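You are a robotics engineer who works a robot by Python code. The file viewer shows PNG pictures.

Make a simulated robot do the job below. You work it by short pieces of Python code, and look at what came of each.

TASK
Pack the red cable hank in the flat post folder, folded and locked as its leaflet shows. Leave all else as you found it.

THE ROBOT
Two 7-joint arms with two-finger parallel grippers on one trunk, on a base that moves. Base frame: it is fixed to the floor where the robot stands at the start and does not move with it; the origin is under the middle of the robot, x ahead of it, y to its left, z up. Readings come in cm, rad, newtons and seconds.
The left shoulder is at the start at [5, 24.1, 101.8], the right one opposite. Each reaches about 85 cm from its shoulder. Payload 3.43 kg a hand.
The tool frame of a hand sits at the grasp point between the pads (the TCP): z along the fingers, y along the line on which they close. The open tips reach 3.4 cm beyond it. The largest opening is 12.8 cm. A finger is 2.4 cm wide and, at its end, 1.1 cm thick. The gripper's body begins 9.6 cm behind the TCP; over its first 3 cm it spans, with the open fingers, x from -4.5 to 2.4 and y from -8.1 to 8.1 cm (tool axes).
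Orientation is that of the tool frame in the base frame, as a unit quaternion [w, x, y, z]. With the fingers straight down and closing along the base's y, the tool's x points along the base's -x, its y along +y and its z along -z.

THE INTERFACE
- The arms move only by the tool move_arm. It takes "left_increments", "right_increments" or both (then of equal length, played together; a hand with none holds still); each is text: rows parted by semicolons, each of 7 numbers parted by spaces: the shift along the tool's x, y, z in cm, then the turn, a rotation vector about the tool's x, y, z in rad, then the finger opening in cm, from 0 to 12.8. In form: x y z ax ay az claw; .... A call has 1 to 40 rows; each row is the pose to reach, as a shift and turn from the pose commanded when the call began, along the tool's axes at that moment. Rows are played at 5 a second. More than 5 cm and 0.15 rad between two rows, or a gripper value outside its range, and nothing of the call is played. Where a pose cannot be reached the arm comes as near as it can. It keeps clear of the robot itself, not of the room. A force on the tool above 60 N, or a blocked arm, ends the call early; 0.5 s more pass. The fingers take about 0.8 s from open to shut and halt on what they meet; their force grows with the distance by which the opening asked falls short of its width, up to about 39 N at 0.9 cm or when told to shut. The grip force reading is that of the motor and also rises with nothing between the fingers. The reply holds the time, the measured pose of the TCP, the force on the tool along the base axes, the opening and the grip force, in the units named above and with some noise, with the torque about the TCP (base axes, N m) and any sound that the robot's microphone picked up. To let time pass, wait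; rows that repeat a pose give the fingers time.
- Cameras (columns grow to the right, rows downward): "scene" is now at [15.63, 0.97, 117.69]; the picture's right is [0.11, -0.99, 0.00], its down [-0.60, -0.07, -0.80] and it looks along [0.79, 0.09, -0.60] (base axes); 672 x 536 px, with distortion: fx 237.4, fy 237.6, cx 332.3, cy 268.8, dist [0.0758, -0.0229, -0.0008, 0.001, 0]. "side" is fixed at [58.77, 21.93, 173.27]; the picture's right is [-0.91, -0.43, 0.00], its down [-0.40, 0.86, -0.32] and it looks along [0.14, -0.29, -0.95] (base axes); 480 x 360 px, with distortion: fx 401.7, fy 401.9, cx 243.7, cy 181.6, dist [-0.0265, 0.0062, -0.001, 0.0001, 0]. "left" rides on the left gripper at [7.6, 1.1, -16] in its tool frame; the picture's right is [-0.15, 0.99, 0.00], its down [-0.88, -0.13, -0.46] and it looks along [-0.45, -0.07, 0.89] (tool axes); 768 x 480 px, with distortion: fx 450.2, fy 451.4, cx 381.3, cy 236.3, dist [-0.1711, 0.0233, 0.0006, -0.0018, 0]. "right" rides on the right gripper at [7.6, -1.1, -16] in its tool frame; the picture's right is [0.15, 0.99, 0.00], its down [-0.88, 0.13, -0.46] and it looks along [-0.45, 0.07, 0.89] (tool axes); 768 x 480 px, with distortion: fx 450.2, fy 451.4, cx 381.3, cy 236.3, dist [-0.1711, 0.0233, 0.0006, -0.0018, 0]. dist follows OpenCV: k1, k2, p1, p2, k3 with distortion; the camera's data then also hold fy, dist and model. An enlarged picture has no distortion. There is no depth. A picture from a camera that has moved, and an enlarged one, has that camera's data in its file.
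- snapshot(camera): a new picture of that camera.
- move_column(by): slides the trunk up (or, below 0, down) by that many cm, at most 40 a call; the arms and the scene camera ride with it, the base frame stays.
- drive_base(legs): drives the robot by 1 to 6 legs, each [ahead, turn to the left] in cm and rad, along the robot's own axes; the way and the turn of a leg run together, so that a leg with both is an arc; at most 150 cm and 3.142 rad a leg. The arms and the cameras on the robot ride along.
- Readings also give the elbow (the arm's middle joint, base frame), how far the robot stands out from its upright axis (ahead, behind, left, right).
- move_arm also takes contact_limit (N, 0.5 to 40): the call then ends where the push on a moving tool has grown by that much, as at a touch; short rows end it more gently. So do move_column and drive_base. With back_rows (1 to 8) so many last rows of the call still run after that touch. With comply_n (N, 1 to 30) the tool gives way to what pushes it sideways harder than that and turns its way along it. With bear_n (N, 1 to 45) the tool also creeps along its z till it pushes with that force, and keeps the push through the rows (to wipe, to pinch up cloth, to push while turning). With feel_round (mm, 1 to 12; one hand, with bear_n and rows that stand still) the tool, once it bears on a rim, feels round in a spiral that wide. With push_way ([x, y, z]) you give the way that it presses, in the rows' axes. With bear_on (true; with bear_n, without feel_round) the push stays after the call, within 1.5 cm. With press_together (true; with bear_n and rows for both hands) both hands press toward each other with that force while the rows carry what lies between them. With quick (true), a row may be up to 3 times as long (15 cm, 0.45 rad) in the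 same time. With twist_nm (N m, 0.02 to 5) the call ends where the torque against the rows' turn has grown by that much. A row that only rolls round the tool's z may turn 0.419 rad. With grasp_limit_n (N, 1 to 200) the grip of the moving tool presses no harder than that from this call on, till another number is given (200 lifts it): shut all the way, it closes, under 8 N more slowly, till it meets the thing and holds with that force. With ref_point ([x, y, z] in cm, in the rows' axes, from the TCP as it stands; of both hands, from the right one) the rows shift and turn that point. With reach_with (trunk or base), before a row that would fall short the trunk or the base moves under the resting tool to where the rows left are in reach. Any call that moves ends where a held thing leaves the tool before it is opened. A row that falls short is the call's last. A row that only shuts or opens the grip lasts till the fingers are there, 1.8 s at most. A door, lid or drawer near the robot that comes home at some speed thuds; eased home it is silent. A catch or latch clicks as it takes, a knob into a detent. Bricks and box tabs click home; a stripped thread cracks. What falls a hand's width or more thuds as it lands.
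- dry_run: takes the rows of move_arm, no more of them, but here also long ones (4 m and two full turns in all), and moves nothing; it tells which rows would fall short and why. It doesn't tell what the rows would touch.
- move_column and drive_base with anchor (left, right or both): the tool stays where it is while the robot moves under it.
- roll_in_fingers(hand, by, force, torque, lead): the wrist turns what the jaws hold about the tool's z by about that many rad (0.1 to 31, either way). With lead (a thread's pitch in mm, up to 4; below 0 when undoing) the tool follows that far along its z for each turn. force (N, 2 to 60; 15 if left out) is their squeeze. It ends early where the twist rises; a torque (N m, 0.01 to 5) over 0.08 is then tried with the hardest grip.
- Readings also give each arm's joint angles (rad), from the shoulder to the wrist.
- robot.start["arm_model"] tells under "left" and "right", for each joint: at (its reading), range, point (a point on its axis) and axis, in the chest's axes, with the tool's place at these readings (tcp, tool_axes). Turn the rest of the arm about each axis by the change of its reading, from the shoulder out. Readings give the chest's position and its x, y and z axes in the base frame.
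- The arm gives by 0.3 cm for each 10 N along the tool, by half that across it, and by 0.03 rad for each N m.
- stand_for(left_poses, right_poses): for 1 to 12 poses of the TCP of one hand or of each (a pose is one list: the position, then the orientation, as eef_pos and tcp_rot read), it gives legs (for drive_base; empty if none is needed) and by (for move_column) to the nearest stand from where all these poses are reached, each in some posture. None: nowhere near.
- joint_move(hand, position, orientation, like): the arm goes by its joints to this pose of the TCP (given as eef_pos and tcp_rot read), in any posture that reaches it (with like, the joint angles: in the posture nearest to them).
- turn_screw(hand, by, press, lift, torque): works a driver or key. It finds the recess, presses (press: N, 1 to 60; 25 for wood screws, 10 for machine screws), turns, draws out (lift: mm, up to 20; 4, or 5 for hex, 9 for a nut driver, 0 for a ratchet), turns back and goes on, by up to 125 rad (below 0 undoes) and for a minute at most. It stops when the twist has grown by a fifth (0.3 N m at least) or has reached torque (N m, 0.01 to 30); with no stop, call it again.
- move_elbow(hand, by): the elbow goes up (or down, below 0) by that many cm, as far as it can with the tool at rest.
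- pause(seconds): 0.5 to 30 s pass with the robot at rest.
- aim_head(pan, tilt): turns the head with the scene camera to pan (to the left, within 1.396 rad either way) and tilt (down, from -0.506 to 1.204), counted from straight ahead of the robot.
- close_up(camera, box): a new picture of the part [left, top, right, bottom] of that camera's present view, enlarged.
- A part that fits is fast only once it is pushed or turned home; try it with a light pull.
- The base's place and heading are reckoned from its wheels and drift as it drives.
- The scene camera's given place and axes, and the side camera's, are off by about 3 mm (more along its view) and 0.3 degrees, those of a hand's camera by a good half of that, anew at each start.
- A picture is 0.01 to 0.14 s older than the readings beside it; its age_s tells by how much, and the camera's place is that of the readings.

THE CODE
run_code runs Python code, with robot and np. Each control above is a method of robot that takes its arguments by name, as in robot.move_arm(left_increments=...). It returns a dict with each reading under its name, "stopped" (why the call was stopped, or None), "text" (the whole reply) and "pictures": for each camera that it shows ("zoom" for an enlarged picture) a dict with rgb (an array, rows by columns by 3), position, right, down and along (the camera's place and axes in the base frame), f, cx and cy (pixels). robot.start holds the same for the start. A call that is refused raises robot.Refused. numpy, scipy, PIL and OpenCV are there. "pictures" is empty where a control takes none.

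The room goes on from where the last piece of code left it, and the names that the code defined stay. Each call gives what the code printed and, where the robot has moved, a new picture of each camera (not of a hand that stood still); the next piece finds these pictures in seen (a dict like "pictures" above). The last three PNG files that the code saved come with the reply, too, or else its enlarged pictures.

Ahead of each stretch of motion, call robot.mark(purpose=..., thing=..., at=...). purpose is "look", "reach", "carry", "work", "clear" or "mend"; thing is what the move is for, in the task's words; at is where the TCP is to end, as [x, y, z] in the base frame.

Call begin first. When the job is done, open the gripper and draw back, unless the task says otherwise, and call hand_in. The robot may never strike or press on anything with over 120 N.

Request:
begin()

```text
The code runs in /workdir/runs/start0.
time_s: 0.0
left_eef_pos: [40.86, 16.4, 100.63]
left_tcp_rot: [-0.001, -0.001, 1.0, 0.0]
left_contact_force: [-0.2, -0.4, 0.2]
left_wrist_torque: [-0.02, -0.03, 0.02]
left_gripper_width: 12.8
left_finger_force: 0.1
left_joint angles: [1.899, 0.63, -1.264, 1.712, -1.206, 2.011, -1.934]
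left_elbow: [29.78, 40.9, 110.99]
right_eef_pos: [37.77, -22.59, 96.25]
right_tcp_rot: [0.001, 0.0, 1.0, 0.0]
right_contact_force: [-0.7, -1.4, 0.0]
right_wrist_torque: [0.05, 0.0, -0.03]
right_gripper_width: 12.78
right_finger_force: 0.1
right_joint angles: [1.759, 0.874, -1.182, 1.951, -1.232, 2.011, -1.962]
right_elbow: [25.91, -46.56, 106.2]
trunk travel left (down, up): [-18.9, 21.2]
robot x, y, heading: [-0.2, -0.09, 0.001]
stands out: [45.4, 28.0, 47.7, 53.6]
chest position: [0.07, -0.02, 101.85]
chest axes: [[1.0, 0.0, 0.0], [0.0, 1.0, 0.0], [0.0, 0.0, 1.0]]
head pan, tilt: [0.112, 0.648]
at 0 s; pictures: scene, right, left, side
```

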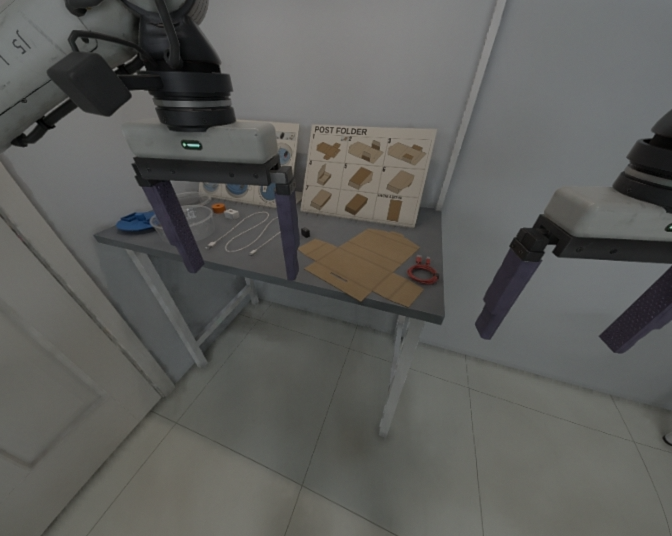

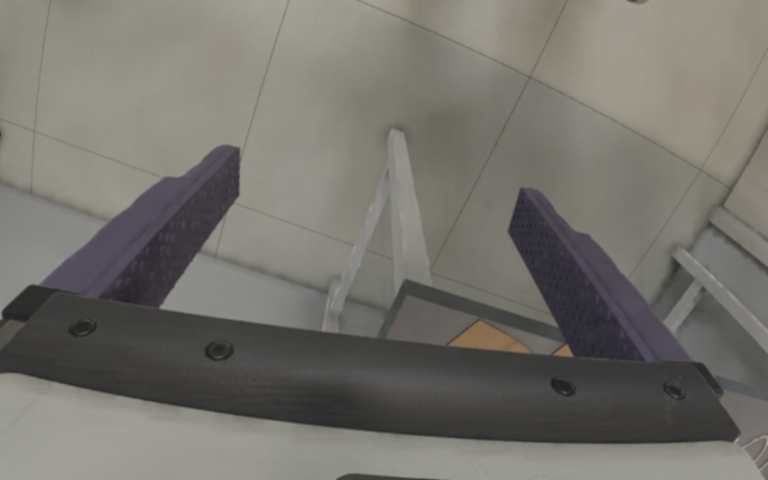

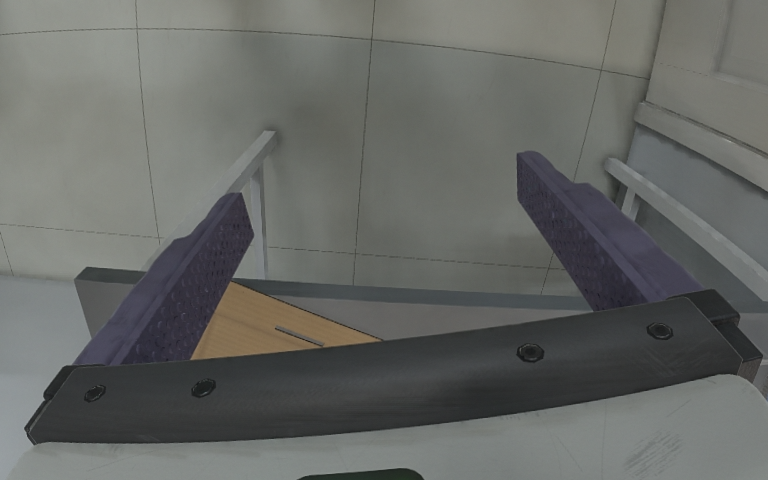

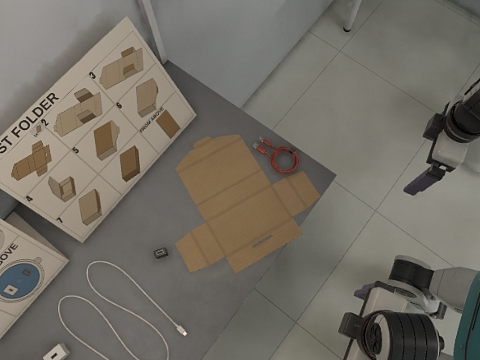

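```python
from PIL import Image
import numpy as np
def sv(p,n):
    Image.fromarray(p['rgb'] if isinstance(p,dict) else p).save(n)
r=robot.close_up(camera='scene',box=[295,115,445,235]); sv(r['pictures']['zoom'],'a.png'); print(r['text']); print(r['pictures']['zoom']['rgb'].shape)
r=robot.close_up(camera='side',box=[0,10,220,250]); sv(r['pictures']['zoom'],'b.png')
r=robot.close_up(camera='side',box=[150,115,350,285]); sv(r['pictures']['zoom'],'c.png')
print({k:v for k,v in r['pictures']['zoom'].items() if k!='rgb'})
print(robot.start.keys()); print(robot.start['arm_model'])
```

```text
4.55 times; it has an f, cx and cy of its own
(538, 672, 3)
{'position': array([ 58.77,  21.93, 173.27]), 'right': array([-0.9051, -0.4251,  0.    ]), 'down': array([-0.4024,  0.8568, -0.3223]), 'along': array([ 0.137 , -0.2917, -0.9466]), 'f': 844.2, 'cx': 226.5, 'cy': 140.1, 'age_s': 0.051}
dict_keys(['stopped', 'text', 'time_s', 'left_eef_pos', 'left_tcp_rot', 'left_contact_force', 'left_wrist_torque', 'left_gripper_width', 'left_finger_force', 'left_joint angles', 'left_elbow', 'right_eef_pos', 'right_tcp_rot', 'right_contact_force', 'right_wrist_torque', 'right_gripper_width', 'right_finger_force', 'right_joint angles', 'right_elbow', 'trunk travel left (down, up)', 'robot x, y, heading', 'stands out', 'chest position', 'chest axes', 'head pan, tilt', 'pictures', 'arm_model'])
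{'left': {'at': [1.89892, 0.63024, -1.26432, 1.71217, -1.2055, 2.00992, -1.93382], 'range': [[-1.15192, 2.96706], [-0.40143, 2.56563], [-2.56563, 2.56563], [0.03491, 2.51327], [-2.86234, 2.86234], [-2.00713, 2.00713], [-3.00197, 3.00197]], 'point': [[5.0, 17.68, 0.0], [5.0, 24.12, 0.0], [12.11, 29.6, 2.42], [29.58, 40.84, 9.01], [34.31, 33.67, 13.74], [40.89, 16.42, 22.41], [40.89, 16.42, 16.91]], 'axis': [[0.0, -1.0, 0.0], [-0.3223, 0.0, 0.9466], [-0.7648, -0.5893, -0.2604], [0.4756, -0.2437, -0.8452], [-0.3225, 0.8456, -0.4253], [0.9343, 0.3565, 0.0004], [-0.0004, 0.0, 1.0]], 'slides': [False, False, False, False, False, False, False], 'tcp': [40.9, 16.42, -1.19], 'tool_axes': [[-1.0, -0.0016, -0.0004], [-0.0016, 1.0, 0.0], [0.0004, 0.0, -1.0]]}, 'right': {'at': [1.75999, 0.87371, -1.18124, 1.95215, -1.2322, 2.00992, -1.96245], 'range': [[-1.15192, 2.96706], [-0.40143, 2.56563], [-2.56563, 2.56563], [0.03491, 2.51327], [-2.86234, 2.86234], [-2.00713, 2.00713], [-3.00197, 3.00197]], 'point': [[5.0, -17.67, 0.0], [5.0, -24.11, 0.0], [10.86, -31.25, 1.12], [25.8, -46.69, 4.76], [30.75, -39.64, 9.44], [37.8, -22.58, 18.11], [37.8, -22.58, 12.61]], 'axis': [[0.0, -1.0, 0.0], [0.1881, 0.0, -0.9821], [0.6306, -0.7667, 0.1208], [-0.4601, -0.2439, 0.8537], [0.3456, 0.8366, 0.4252], [-0.9243, 0.3818, 0.0001], [-0.0001, 0.0, -1.0]], 'slides': [False, False, False, False, False, False, False], 'tcp': [37.8, -22.58, -5.49], 'tool_axes': [[-1.0, 0.0, 0.0001], [0.0, 1.0, 0.0], [-0.0001, 0.0, -1.0]]}}
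at 0 s; pictures: a.png, b.png, c.png
```

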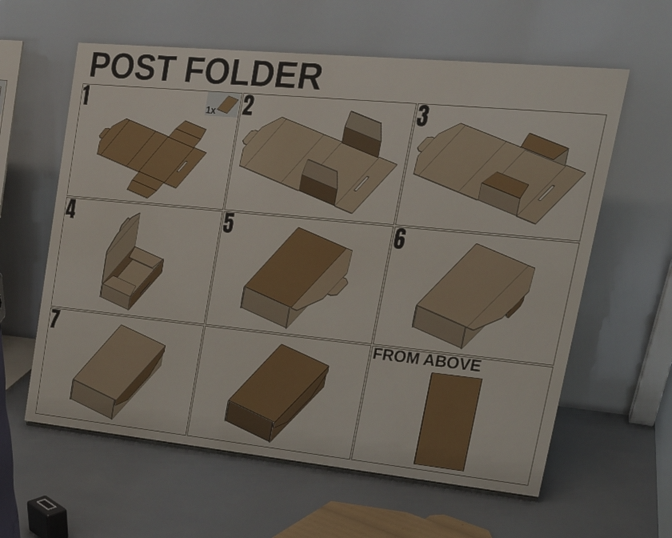

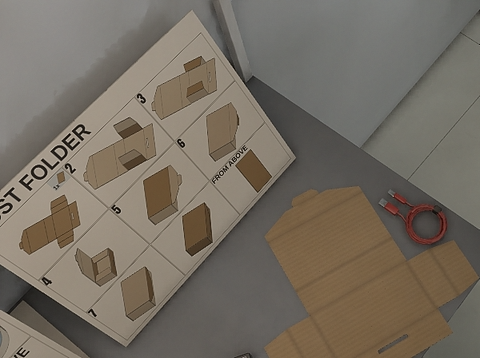

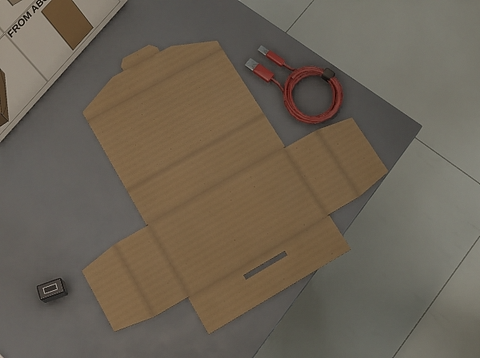

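```python
ims=[]
boxes=[[308,130,350,165],[344,132,388,167],[385,135,432,170],[305,157,345,189],[340,160,382,193],[378,165,422,198],[301,182,341,214],[337,186,377,220],[372,190,415,226]]
for b in boxes:
    ims.append(robot.close_up(camera='scene',box=b)['pictures']['zoom']['rgb'])
import cv2
ims2=[cv2.resize(i,(600,490)) for i in ims]
for k in range(3):
    sv(np.clip(np.hstack(ims2[3*k:3*k+3])*1.5,0,255).astype(np.uint8),f'p{k}.png')
```

```text
at 0 s; pictures: p0.png, p1.png, p2.png
```

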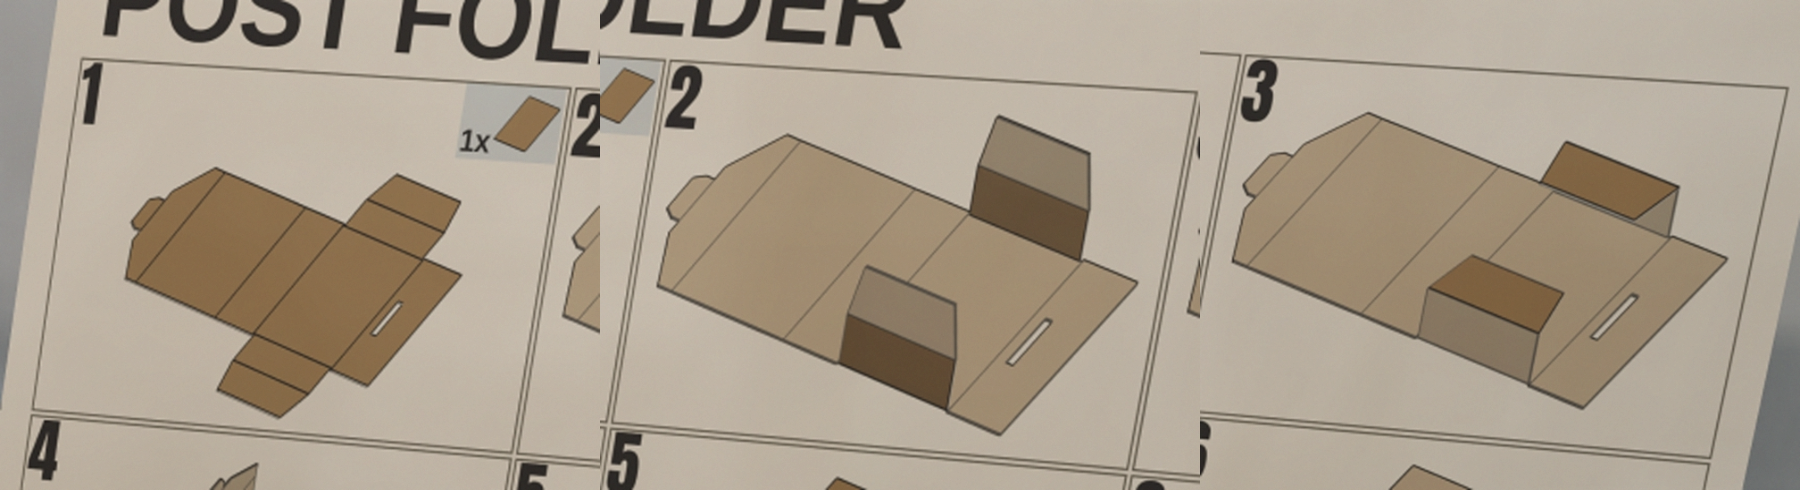

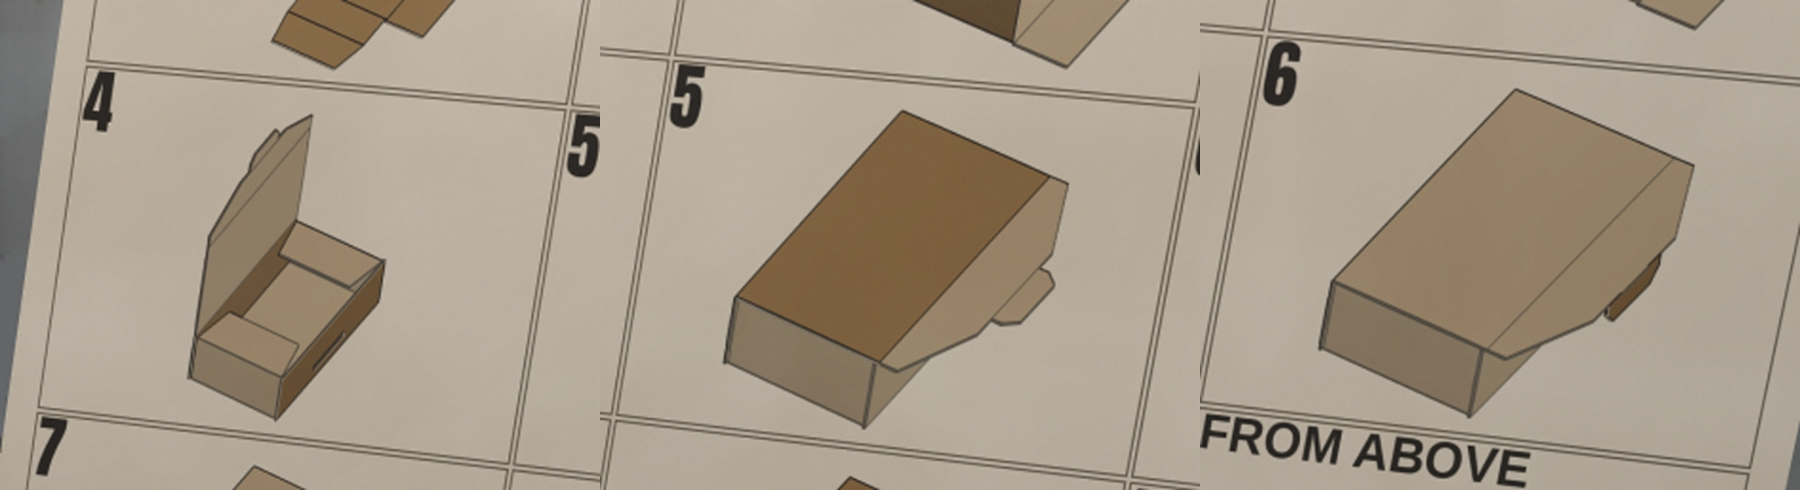

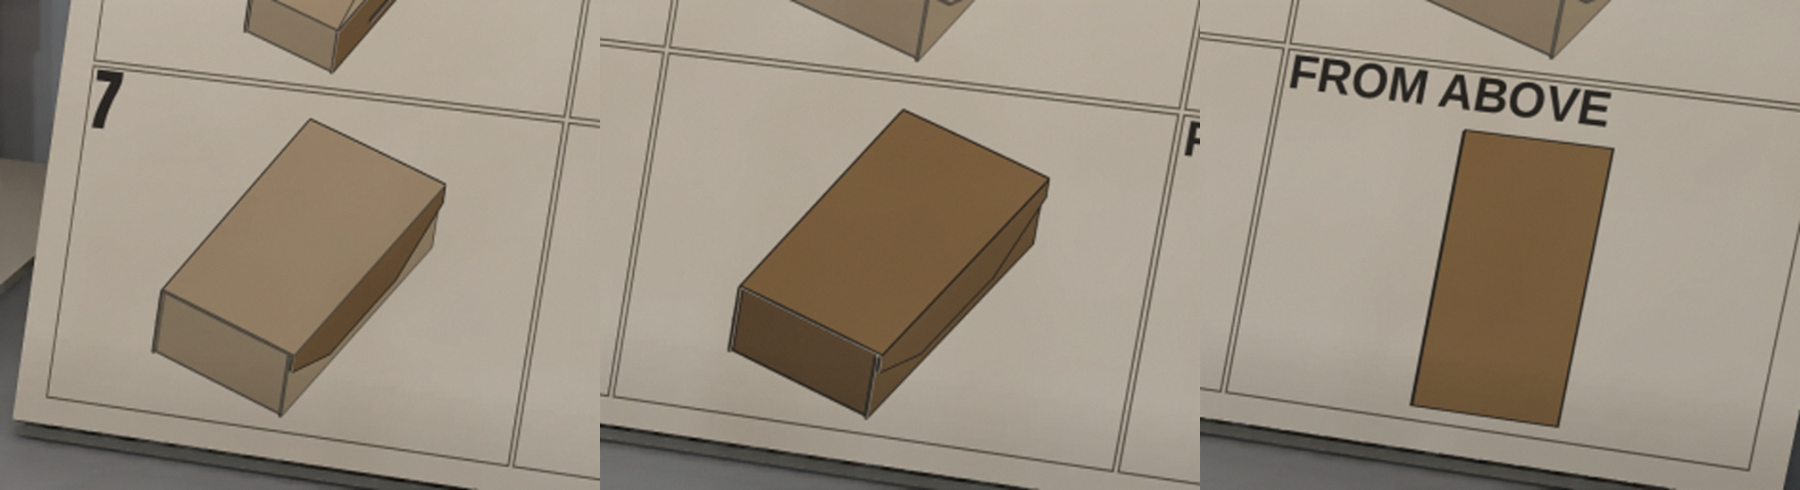

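```python
A=robot.close_up(camera='scene',box=[290,205,450,333])['pictures']['zoom']
B=robot.close_up(camera='side',box=[160,125,345,280])['pictures']['zoom']
def up(p,s=2,g=1.4): return np.clip(cv2.resize(p['rgb'],None,fx=s,fy=s,interpolation=cv2.INTER_CUBIC)*g,0,255).astype(np.uint8)
sv(up(A,2),'a.png'); sv(up(B,3),'b.png')
for p in (A,B): print({k:v for k,v in p.items() if k!='rgb'},p['rgb'].shape)
print({k:v for k,v in robot.start['pictures']['left'].items() if k!='rgb'})
```

```text
{'position': array([ 15.63,   0.97, 117.69]), 'right': array([ 0.1121, -0.9937,  0.    ]), 'down': array([-0.5994, -0.0676, -0.7976]), 'along': array([ 0.7926,  0.0894, -0.6032]), 'f': 1005.0, 'cx': 180.5, 'cy': 267.7, 'age_s': 0.05} (538, 672, 3)
{'position': array([ 58.77,  21.93, 173.27]), 'right': array([-0.9051, -0.4251,  0.    ]), 'down': array([-0.4024,  0.8568, -0.3223]), 'along': array([ 0.137 , -0.2917, -0.9466]), 'f': 926.7, 'cx': 219.4, 'cy': 130.5, 'age_s': 0.051} (358, 480, 3)
{'position': array([ 33.26,  17.71, 116.53]), 'right': array([1.458e-01, 9.894e-01, 2.000e-04]), 'down': array([ 0.88  , -0.1298,  0.4568]), 'along': array([ 0.452 , -0.0663, -0.8895]), 'f': 450.2, 'cx': 381.3, 'cy': 236.3, 'fy': 451.4, 'dist': array([-0.1711,  0.0233,  0.0006, -0.0018,  0.    ]), 'model': 'radial', 'age_s': 0.037}
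at 0 s; pictures: a.png, b.png
```

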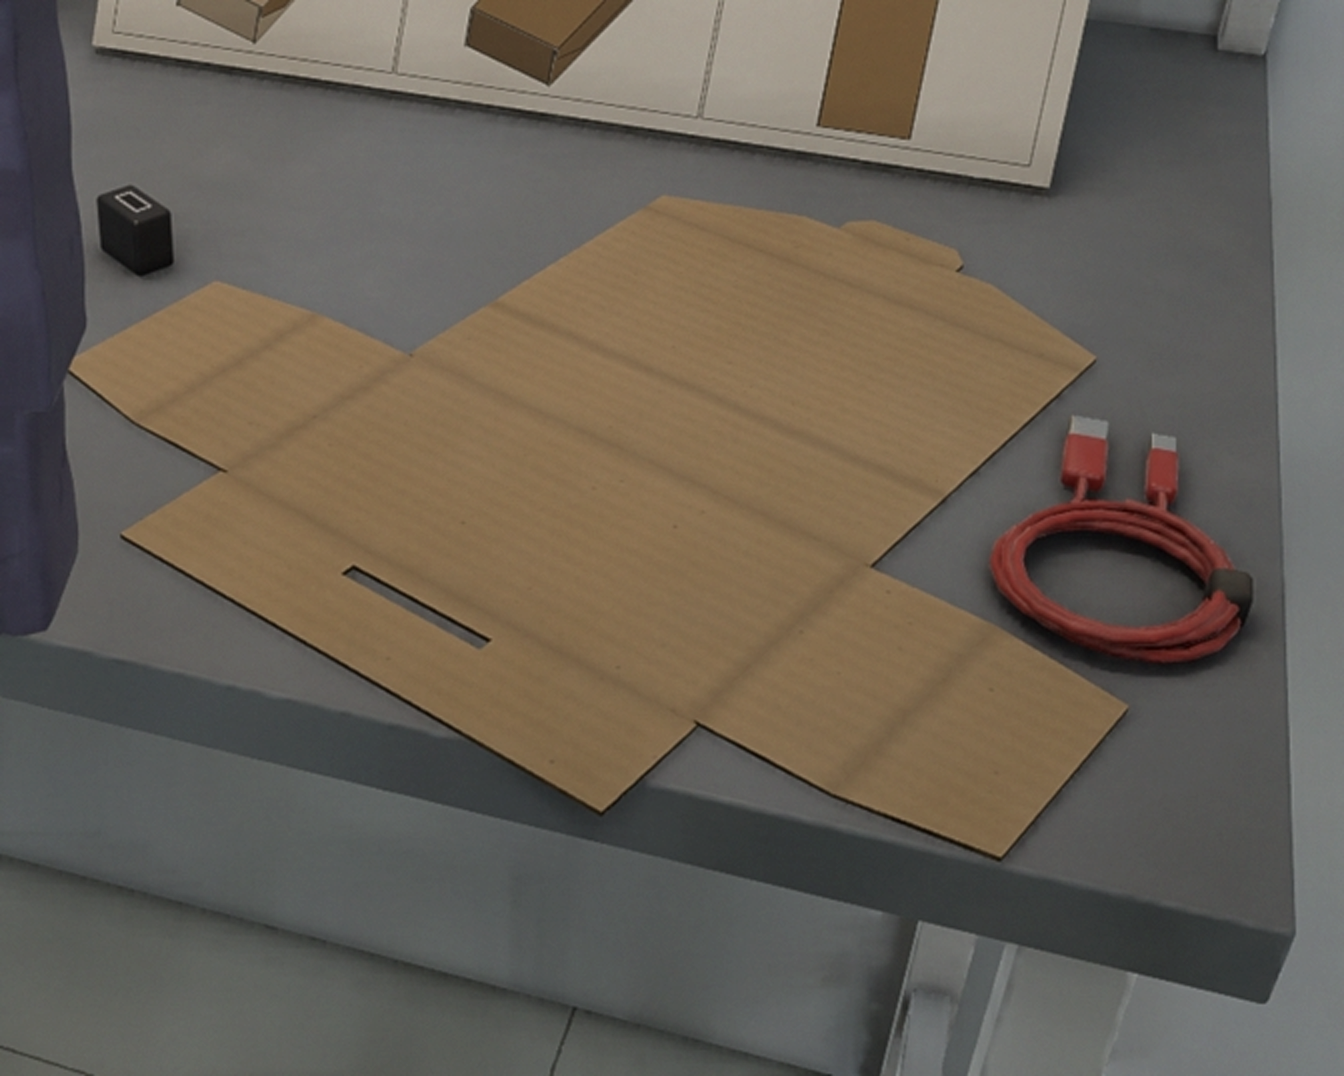

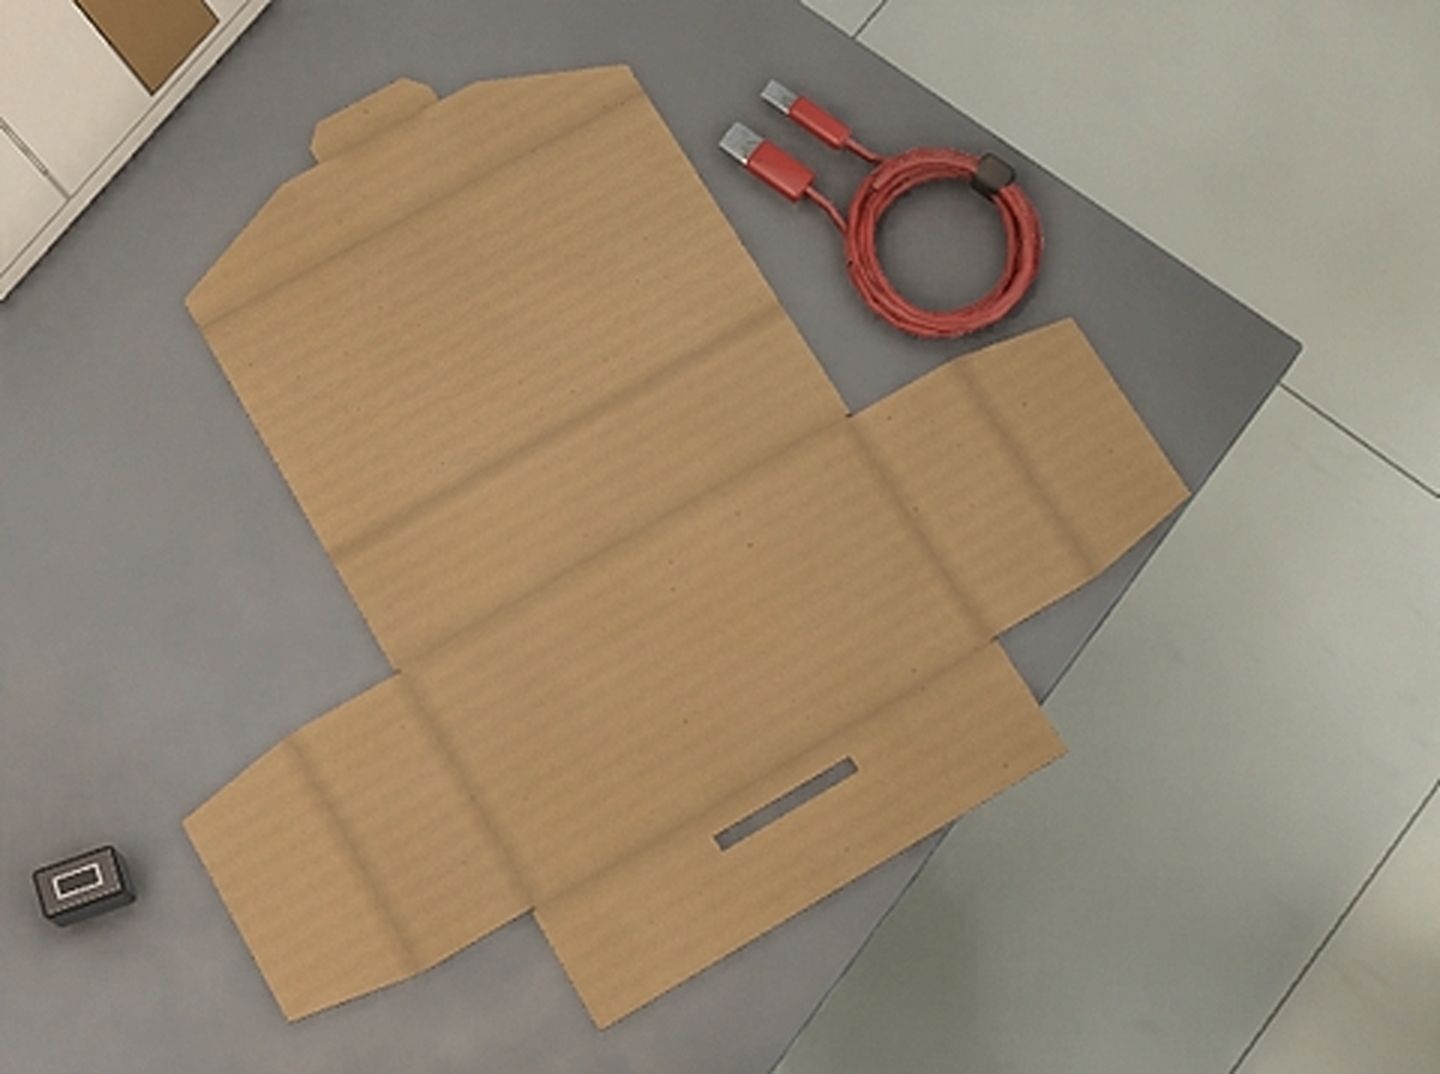

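```python
np.set_printoptions(precision=2,suppress=True,linewidth=150)
def ray(p,u,v,s=1):
    u=(u+0.5)/s-0.5; v=(v+0.5)/s-0.5
    if 'dist' in p and p.get('dist') is not None:
        K=np.array([[p['f'],0,p['cx']],[0,p.get('fy',p['f']),p['cy']],[0,0,1]])
        x,y=cv2.undistortPointsIter(np.array([[[u,v]]],float),K,np.array(p['dist'],float),None,None,(cv2.TERM_CRITERIA_COUNT|cv2.TERM_CRITERIA_EPS,100,1e-9))[0,0]
    else:
        x=(u-p['cx'])/p['f']; y=(v-p['cy'])/p['f']
    d=x*np.array(p['right'])+y*np.array(p['down'])+np.array(p['along'])
    return np.array(p['position'],float),d/np.linalg.norm(d)
def tri(*rays):
    M=np.zeros((3,3));b=np.zeros(3)
    for o,d in rays:
        P=np.eye(3)-np.outer(d,d);M+=P;b+=P@o
    x=np.linalg.solve(M,b)
    return x,max(np.linalg.norm(np.cross(x-o,d)) for o,d in rays)
def onz(r,z):
    o,d=r; return o+d*(z-o[2])/d[2]
pts={'FL':((122,535),(601,1029)),'FR':((602,810),(1068,750)),'bFL':((228,470),(533,909)),'bFR':((696,720),(995,640)),
'bBL':((412,356),(397,671)),'bBR':((872,566),(850,415)),'RF':((1001,855),(1190,494)),'RB':((1128,707),(1072,318)),
'LF':((69,367),(290,1021)),'LB':((217,282),(183,822)),'TL':((665,196),(185,300)),'TR':((1096,358),(628,65)),
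'slotNL':((342,574),(722,852)),'slotFR':((492,639),(850,756)),'tab_corner':((1294,935),(1301,346))}
for k,(a,b) in pts.items():
    x,e=tri(ray(A,*a,2),ray(B,*b,3)); print(k,x,round(e,2))
```

```text
FL [64.61 14.01 79.82] 0.02
FR [54.24 -1.13 79.75] 0.04
bFL [68.38 11.36 79.85] 0.06
bFR [57.99 -3.63 79.82] 0.0
bBL [76.17  6.04 79.75] 0.05
bBR [65.84 -9.11 79.63] 0.07
RF [ 53.84 -11.42  79.66] 0.01
RB [ 60.11 -15.78  79.64] 0.0
LF [74.05 18.02 79.76] 0.11
LB [80.33 13.77 79.88] 0.06
TL [89.22 -2.91 79.82] 0.1
TR [ 78.8  -18.06  79.72] 0.05
slotNL [63.45  6.98 79.78] 0.02
slotFR [60.87  2.21 79.81] 0.02
tab_corner [ 52.25 -18.46  79.25] 0.01
at 0 s; pictures: none, as the robot has not moved
```

```python
P={k:tri(ray(A,*a,2),ray(B,*b,3))[0] for k,(a,b) in pts.items()}
C0=(P['bFL']+P['bFR']+P['bBL']+P['bBR'])/4
ud=(P['TL']+P['TR']-P['FL']-P['FR']); vd=(P['LF']+P['LB']-P['RF']-P['RB'])
print(C0,np.degrees(np.arctan2(ud[1],ud[0])),np.degrees(np.arctan2(vd[1],vd[0]))-90)
th0=np.radians(-34.55)
def proj(p,X):
    X=np.asarray(X,float); d=X-np.array(p['position'])
    z=d@np.array(p['along']); x=d@np.array(p['right'])/z; y=d@np.array(p['down'])/z
    if p.get('dist') is not None:
        k1,k2,p1,p2,k3=p['dist']; r2=x*x+y*y; g=1+k1*r2+k2*r2*r2+k3*r2**3
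        x,y=x*g+2*p1*x*y+p2*(r2+2*x*x),y*g+p1*(r2+2*y*y)+2*p2*x*y
    return np.stack([p['f']*x+p['cx'],p.get('fy',p['f'])*y+p['cy']],-1)
def ortho(p,C,th,z,ur,vr,s=30,grid=True,gain=1.4):
    U=np.array([np.cos(th),np.sin(th),0]);V=np.array([-np.sin(th),np.cos(th),0])
    us=np.arange(ur[1],ur[0],-1/s);vs=np.arange(vr[1],vr[0],-1/s)
    X=np.array([C[0],C[1],z])+us[:,None,None]*U+vs[None,:,None]*V
    m=proj(p,X).astype(np.float32)
    im=np.clip(cv2.remap(p['rgb'],m[...,0],m[...,1],cv2.INTER_CUBIC)*gain,0,255).astype(np.uint8).copy()
    if grid:
        ov=im.copy()
        for u in range(int(np.ceil(ur[0])),int(ur[1])+1):
            y=int(round((ur[1]-u)*s)); cv2.line(ov,(0,y),(im.shape[1],y),(0,255,255) if u%5==0 else (255,255,255),1)
        for v in range(int(np.ceil(vr[0])),int(vr[1])+1):
            x=int(round((vr[1]-v)*s)); cv2.line(ov,(x,0),(x,im.shape[0]),(0,255,255) if v%5==0 else (255,255,255),1)
        im=cv2.addWeighted(im,0.8,ov,0.2,0)
        for u in range(int(np.ceil(ur[0])),int(ur[1])+1):
            if s>=25 or u%5==0: cv2.putText(im,str(u),(2,int((ur[1]-u)*s)+4),0,0.4,(255,255,0),1)
        for v in range(int(np.ceil(vr[0])),int(vr[1])+1):
            if s>=40 or v%(2 if s>=25 else 5)==0: cv2.putText(im,str(v),(int((vr[1]-v)*s)-6,12),0,0.4,(255,255,0),1)
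    return im
sv(ortho(B,C0,th0,79.76,(-13,29),(-22,21)),'a.png'); sv(ortho(A,C0,th0,79.76,(-13,29),(-22,21)),'b.png')
sv(ortho(robot.start['pictures']['side'],[0,0,0],0,79.6,(35,125),(-35,75),s=12),'c.png')
```

```text
[67.1   1.17 79.76] -34.539492255411986 -34.435468065625024
at 0 s; pictures: a.png, b.png, c.png
```

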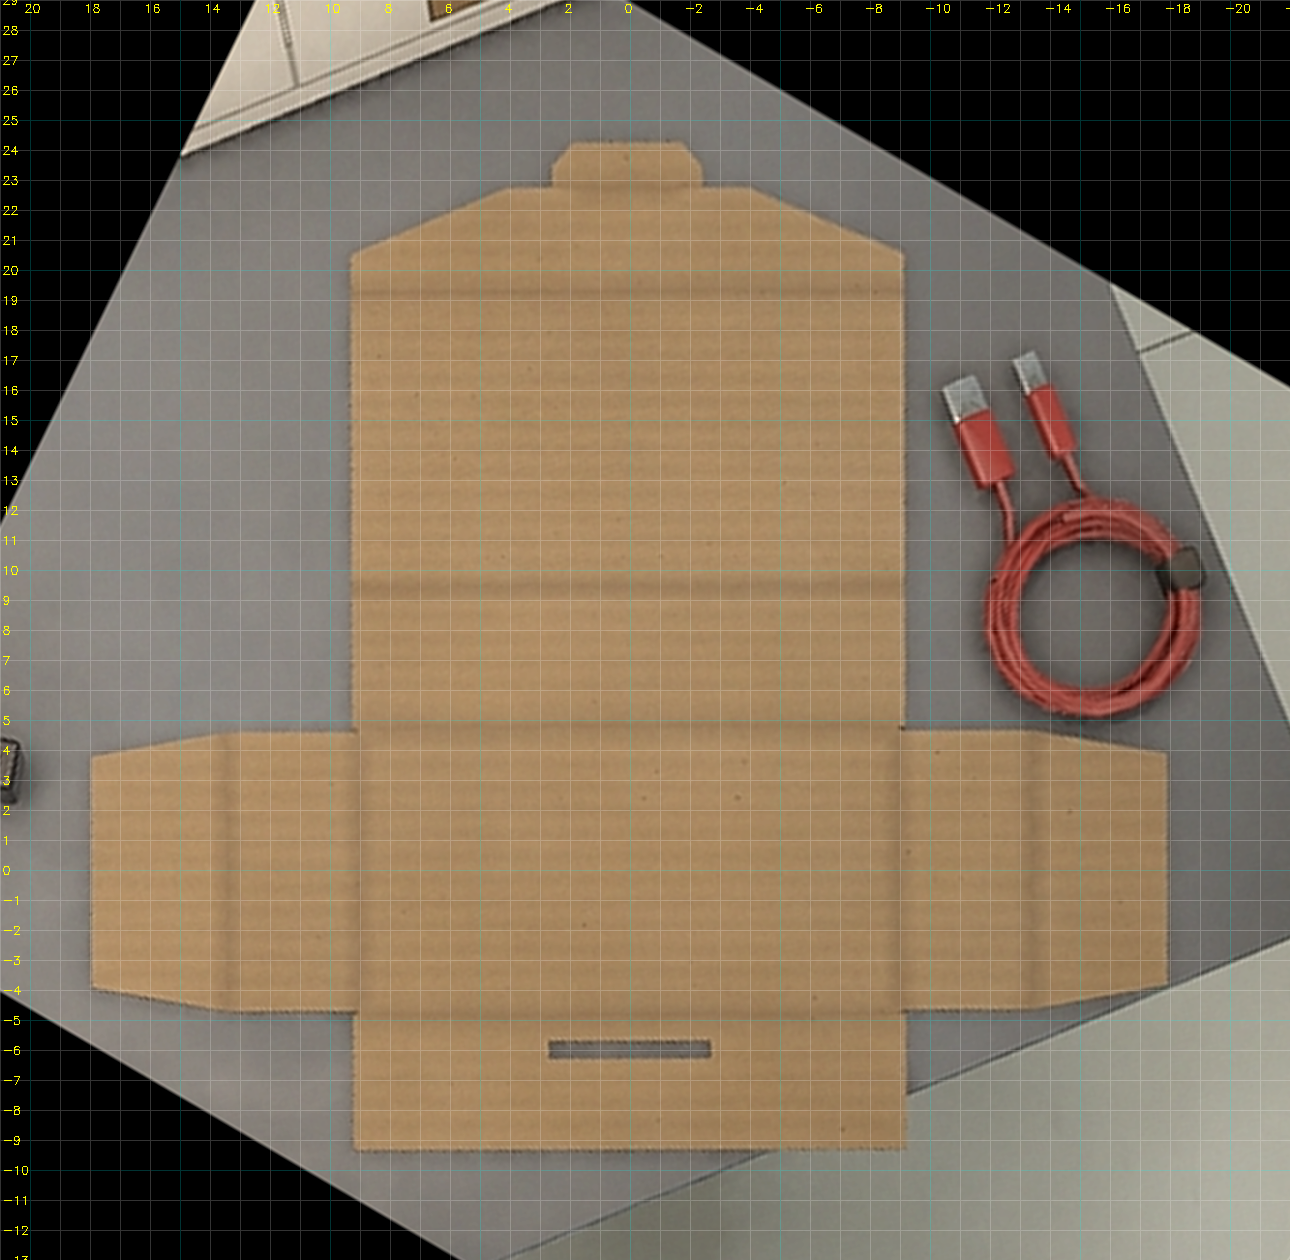

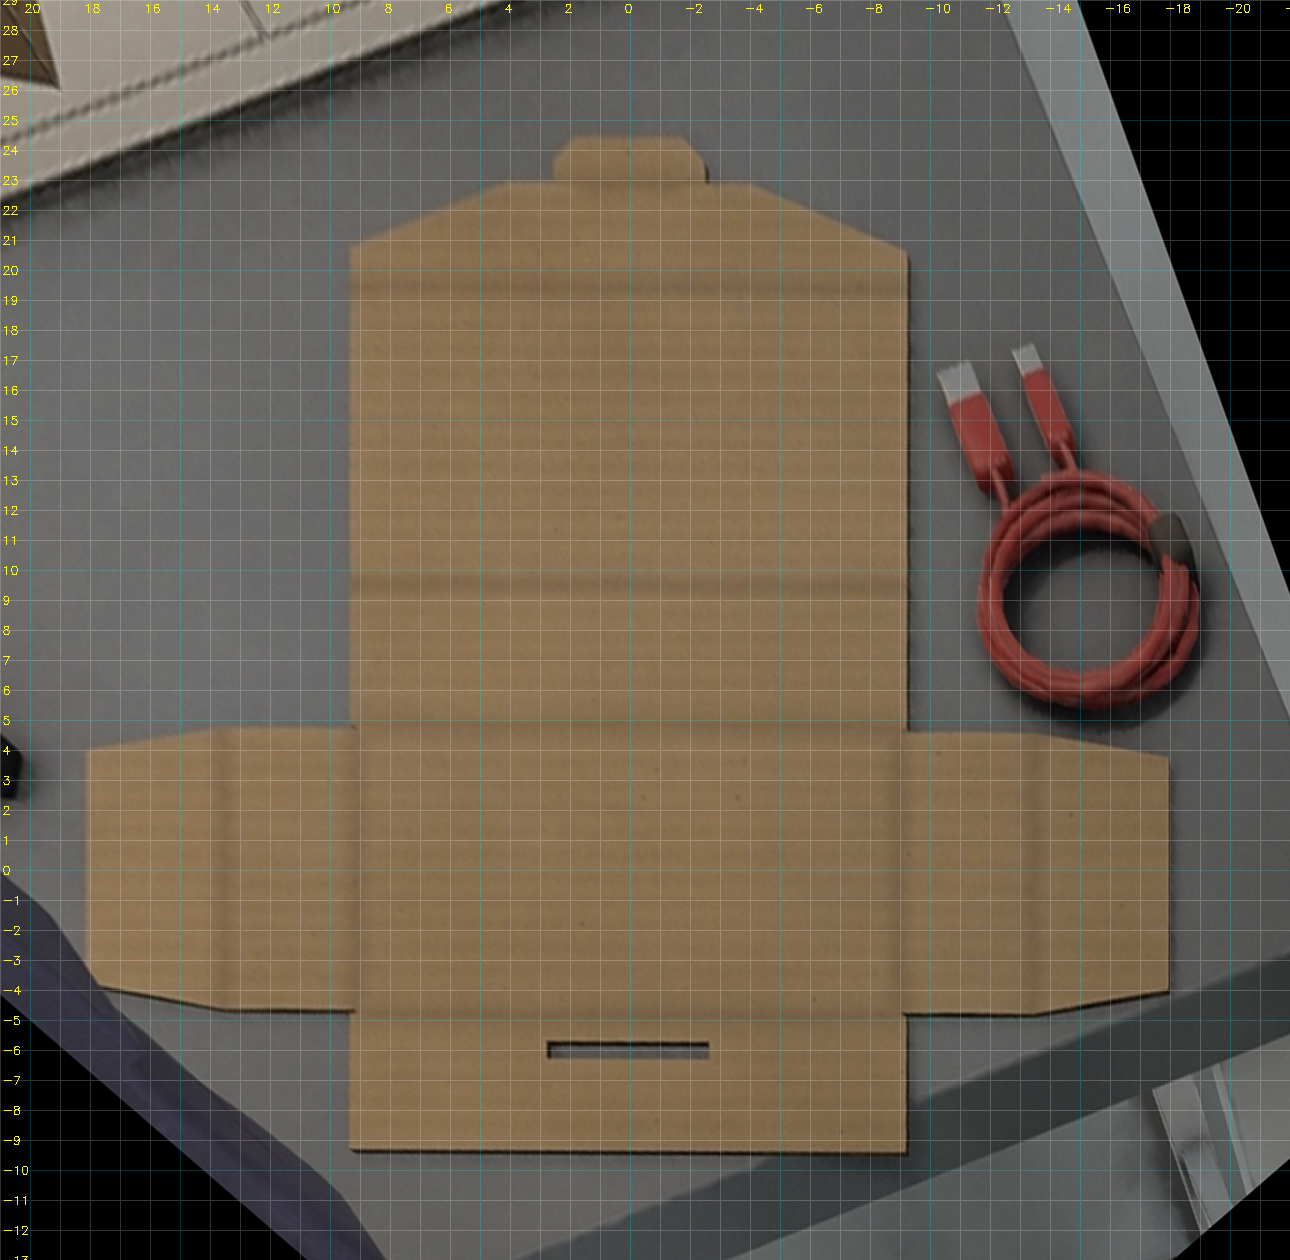

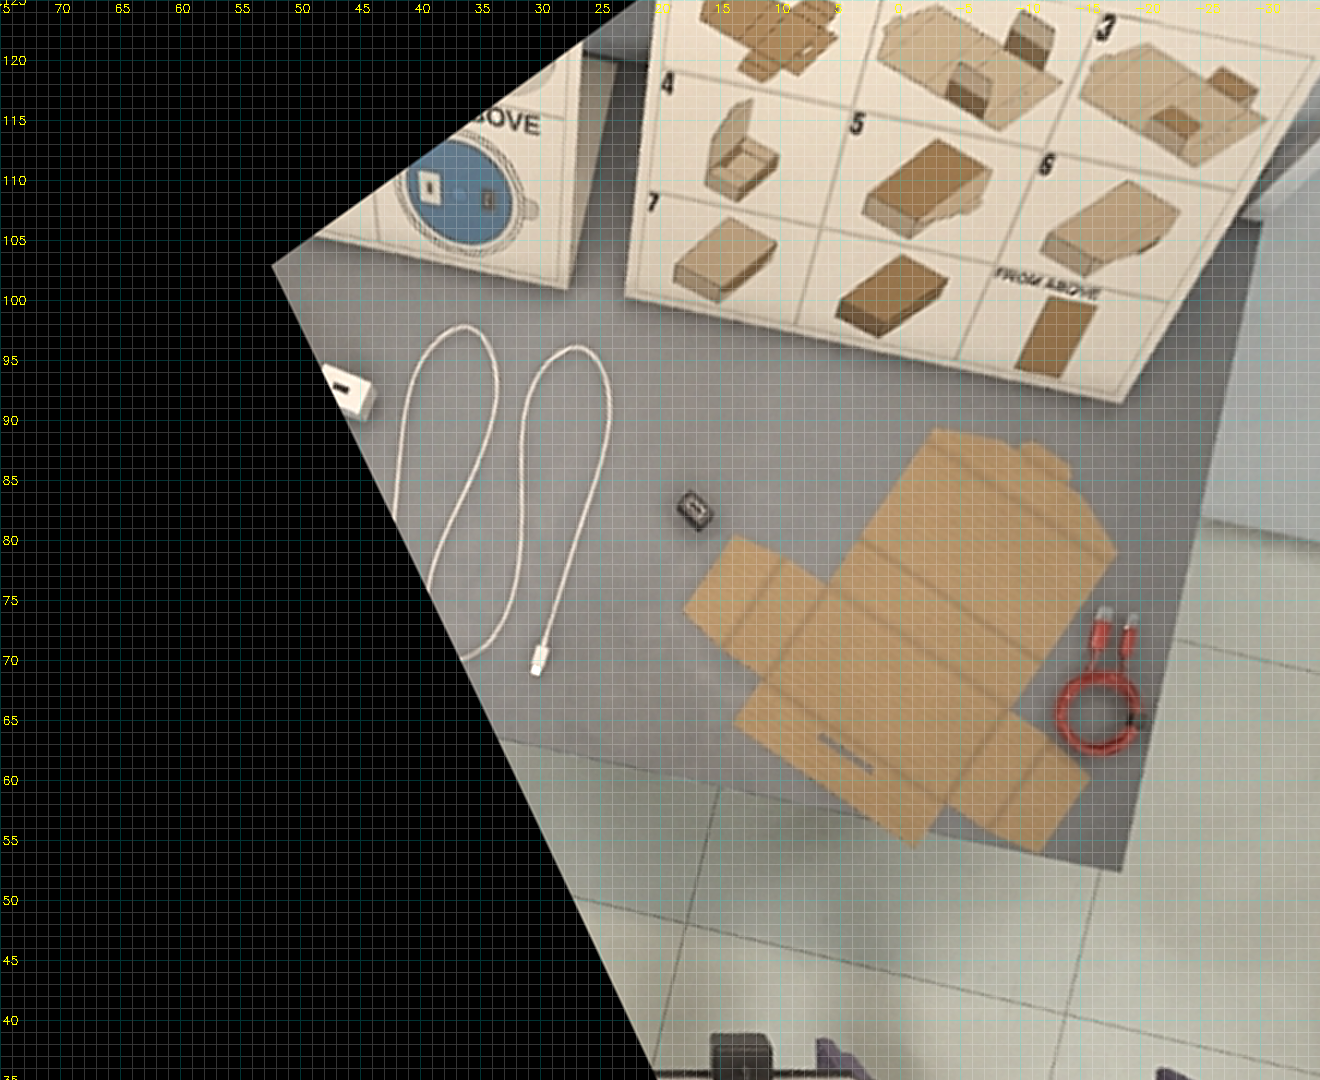

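```python
Z1=robot.close_up(camera='side',box=[300,60,480,360])['pictures']['zoom']; sv(up(Z1,2.5),'a.png')
Z2=robot.close_up(camera='scene',box=[30,20,350,300])['pictures']['zoom']; sv(up(Z2,2,1.8),'b.png')
Z3=robot.close_up(camera='scene',box=[440,130,672,370])['pictures']['zoom']; sv(up(Z3,2,1.8),'c.png')
import time
```

```text
at 0 s; pictures: a.png, b.png, c.png
```

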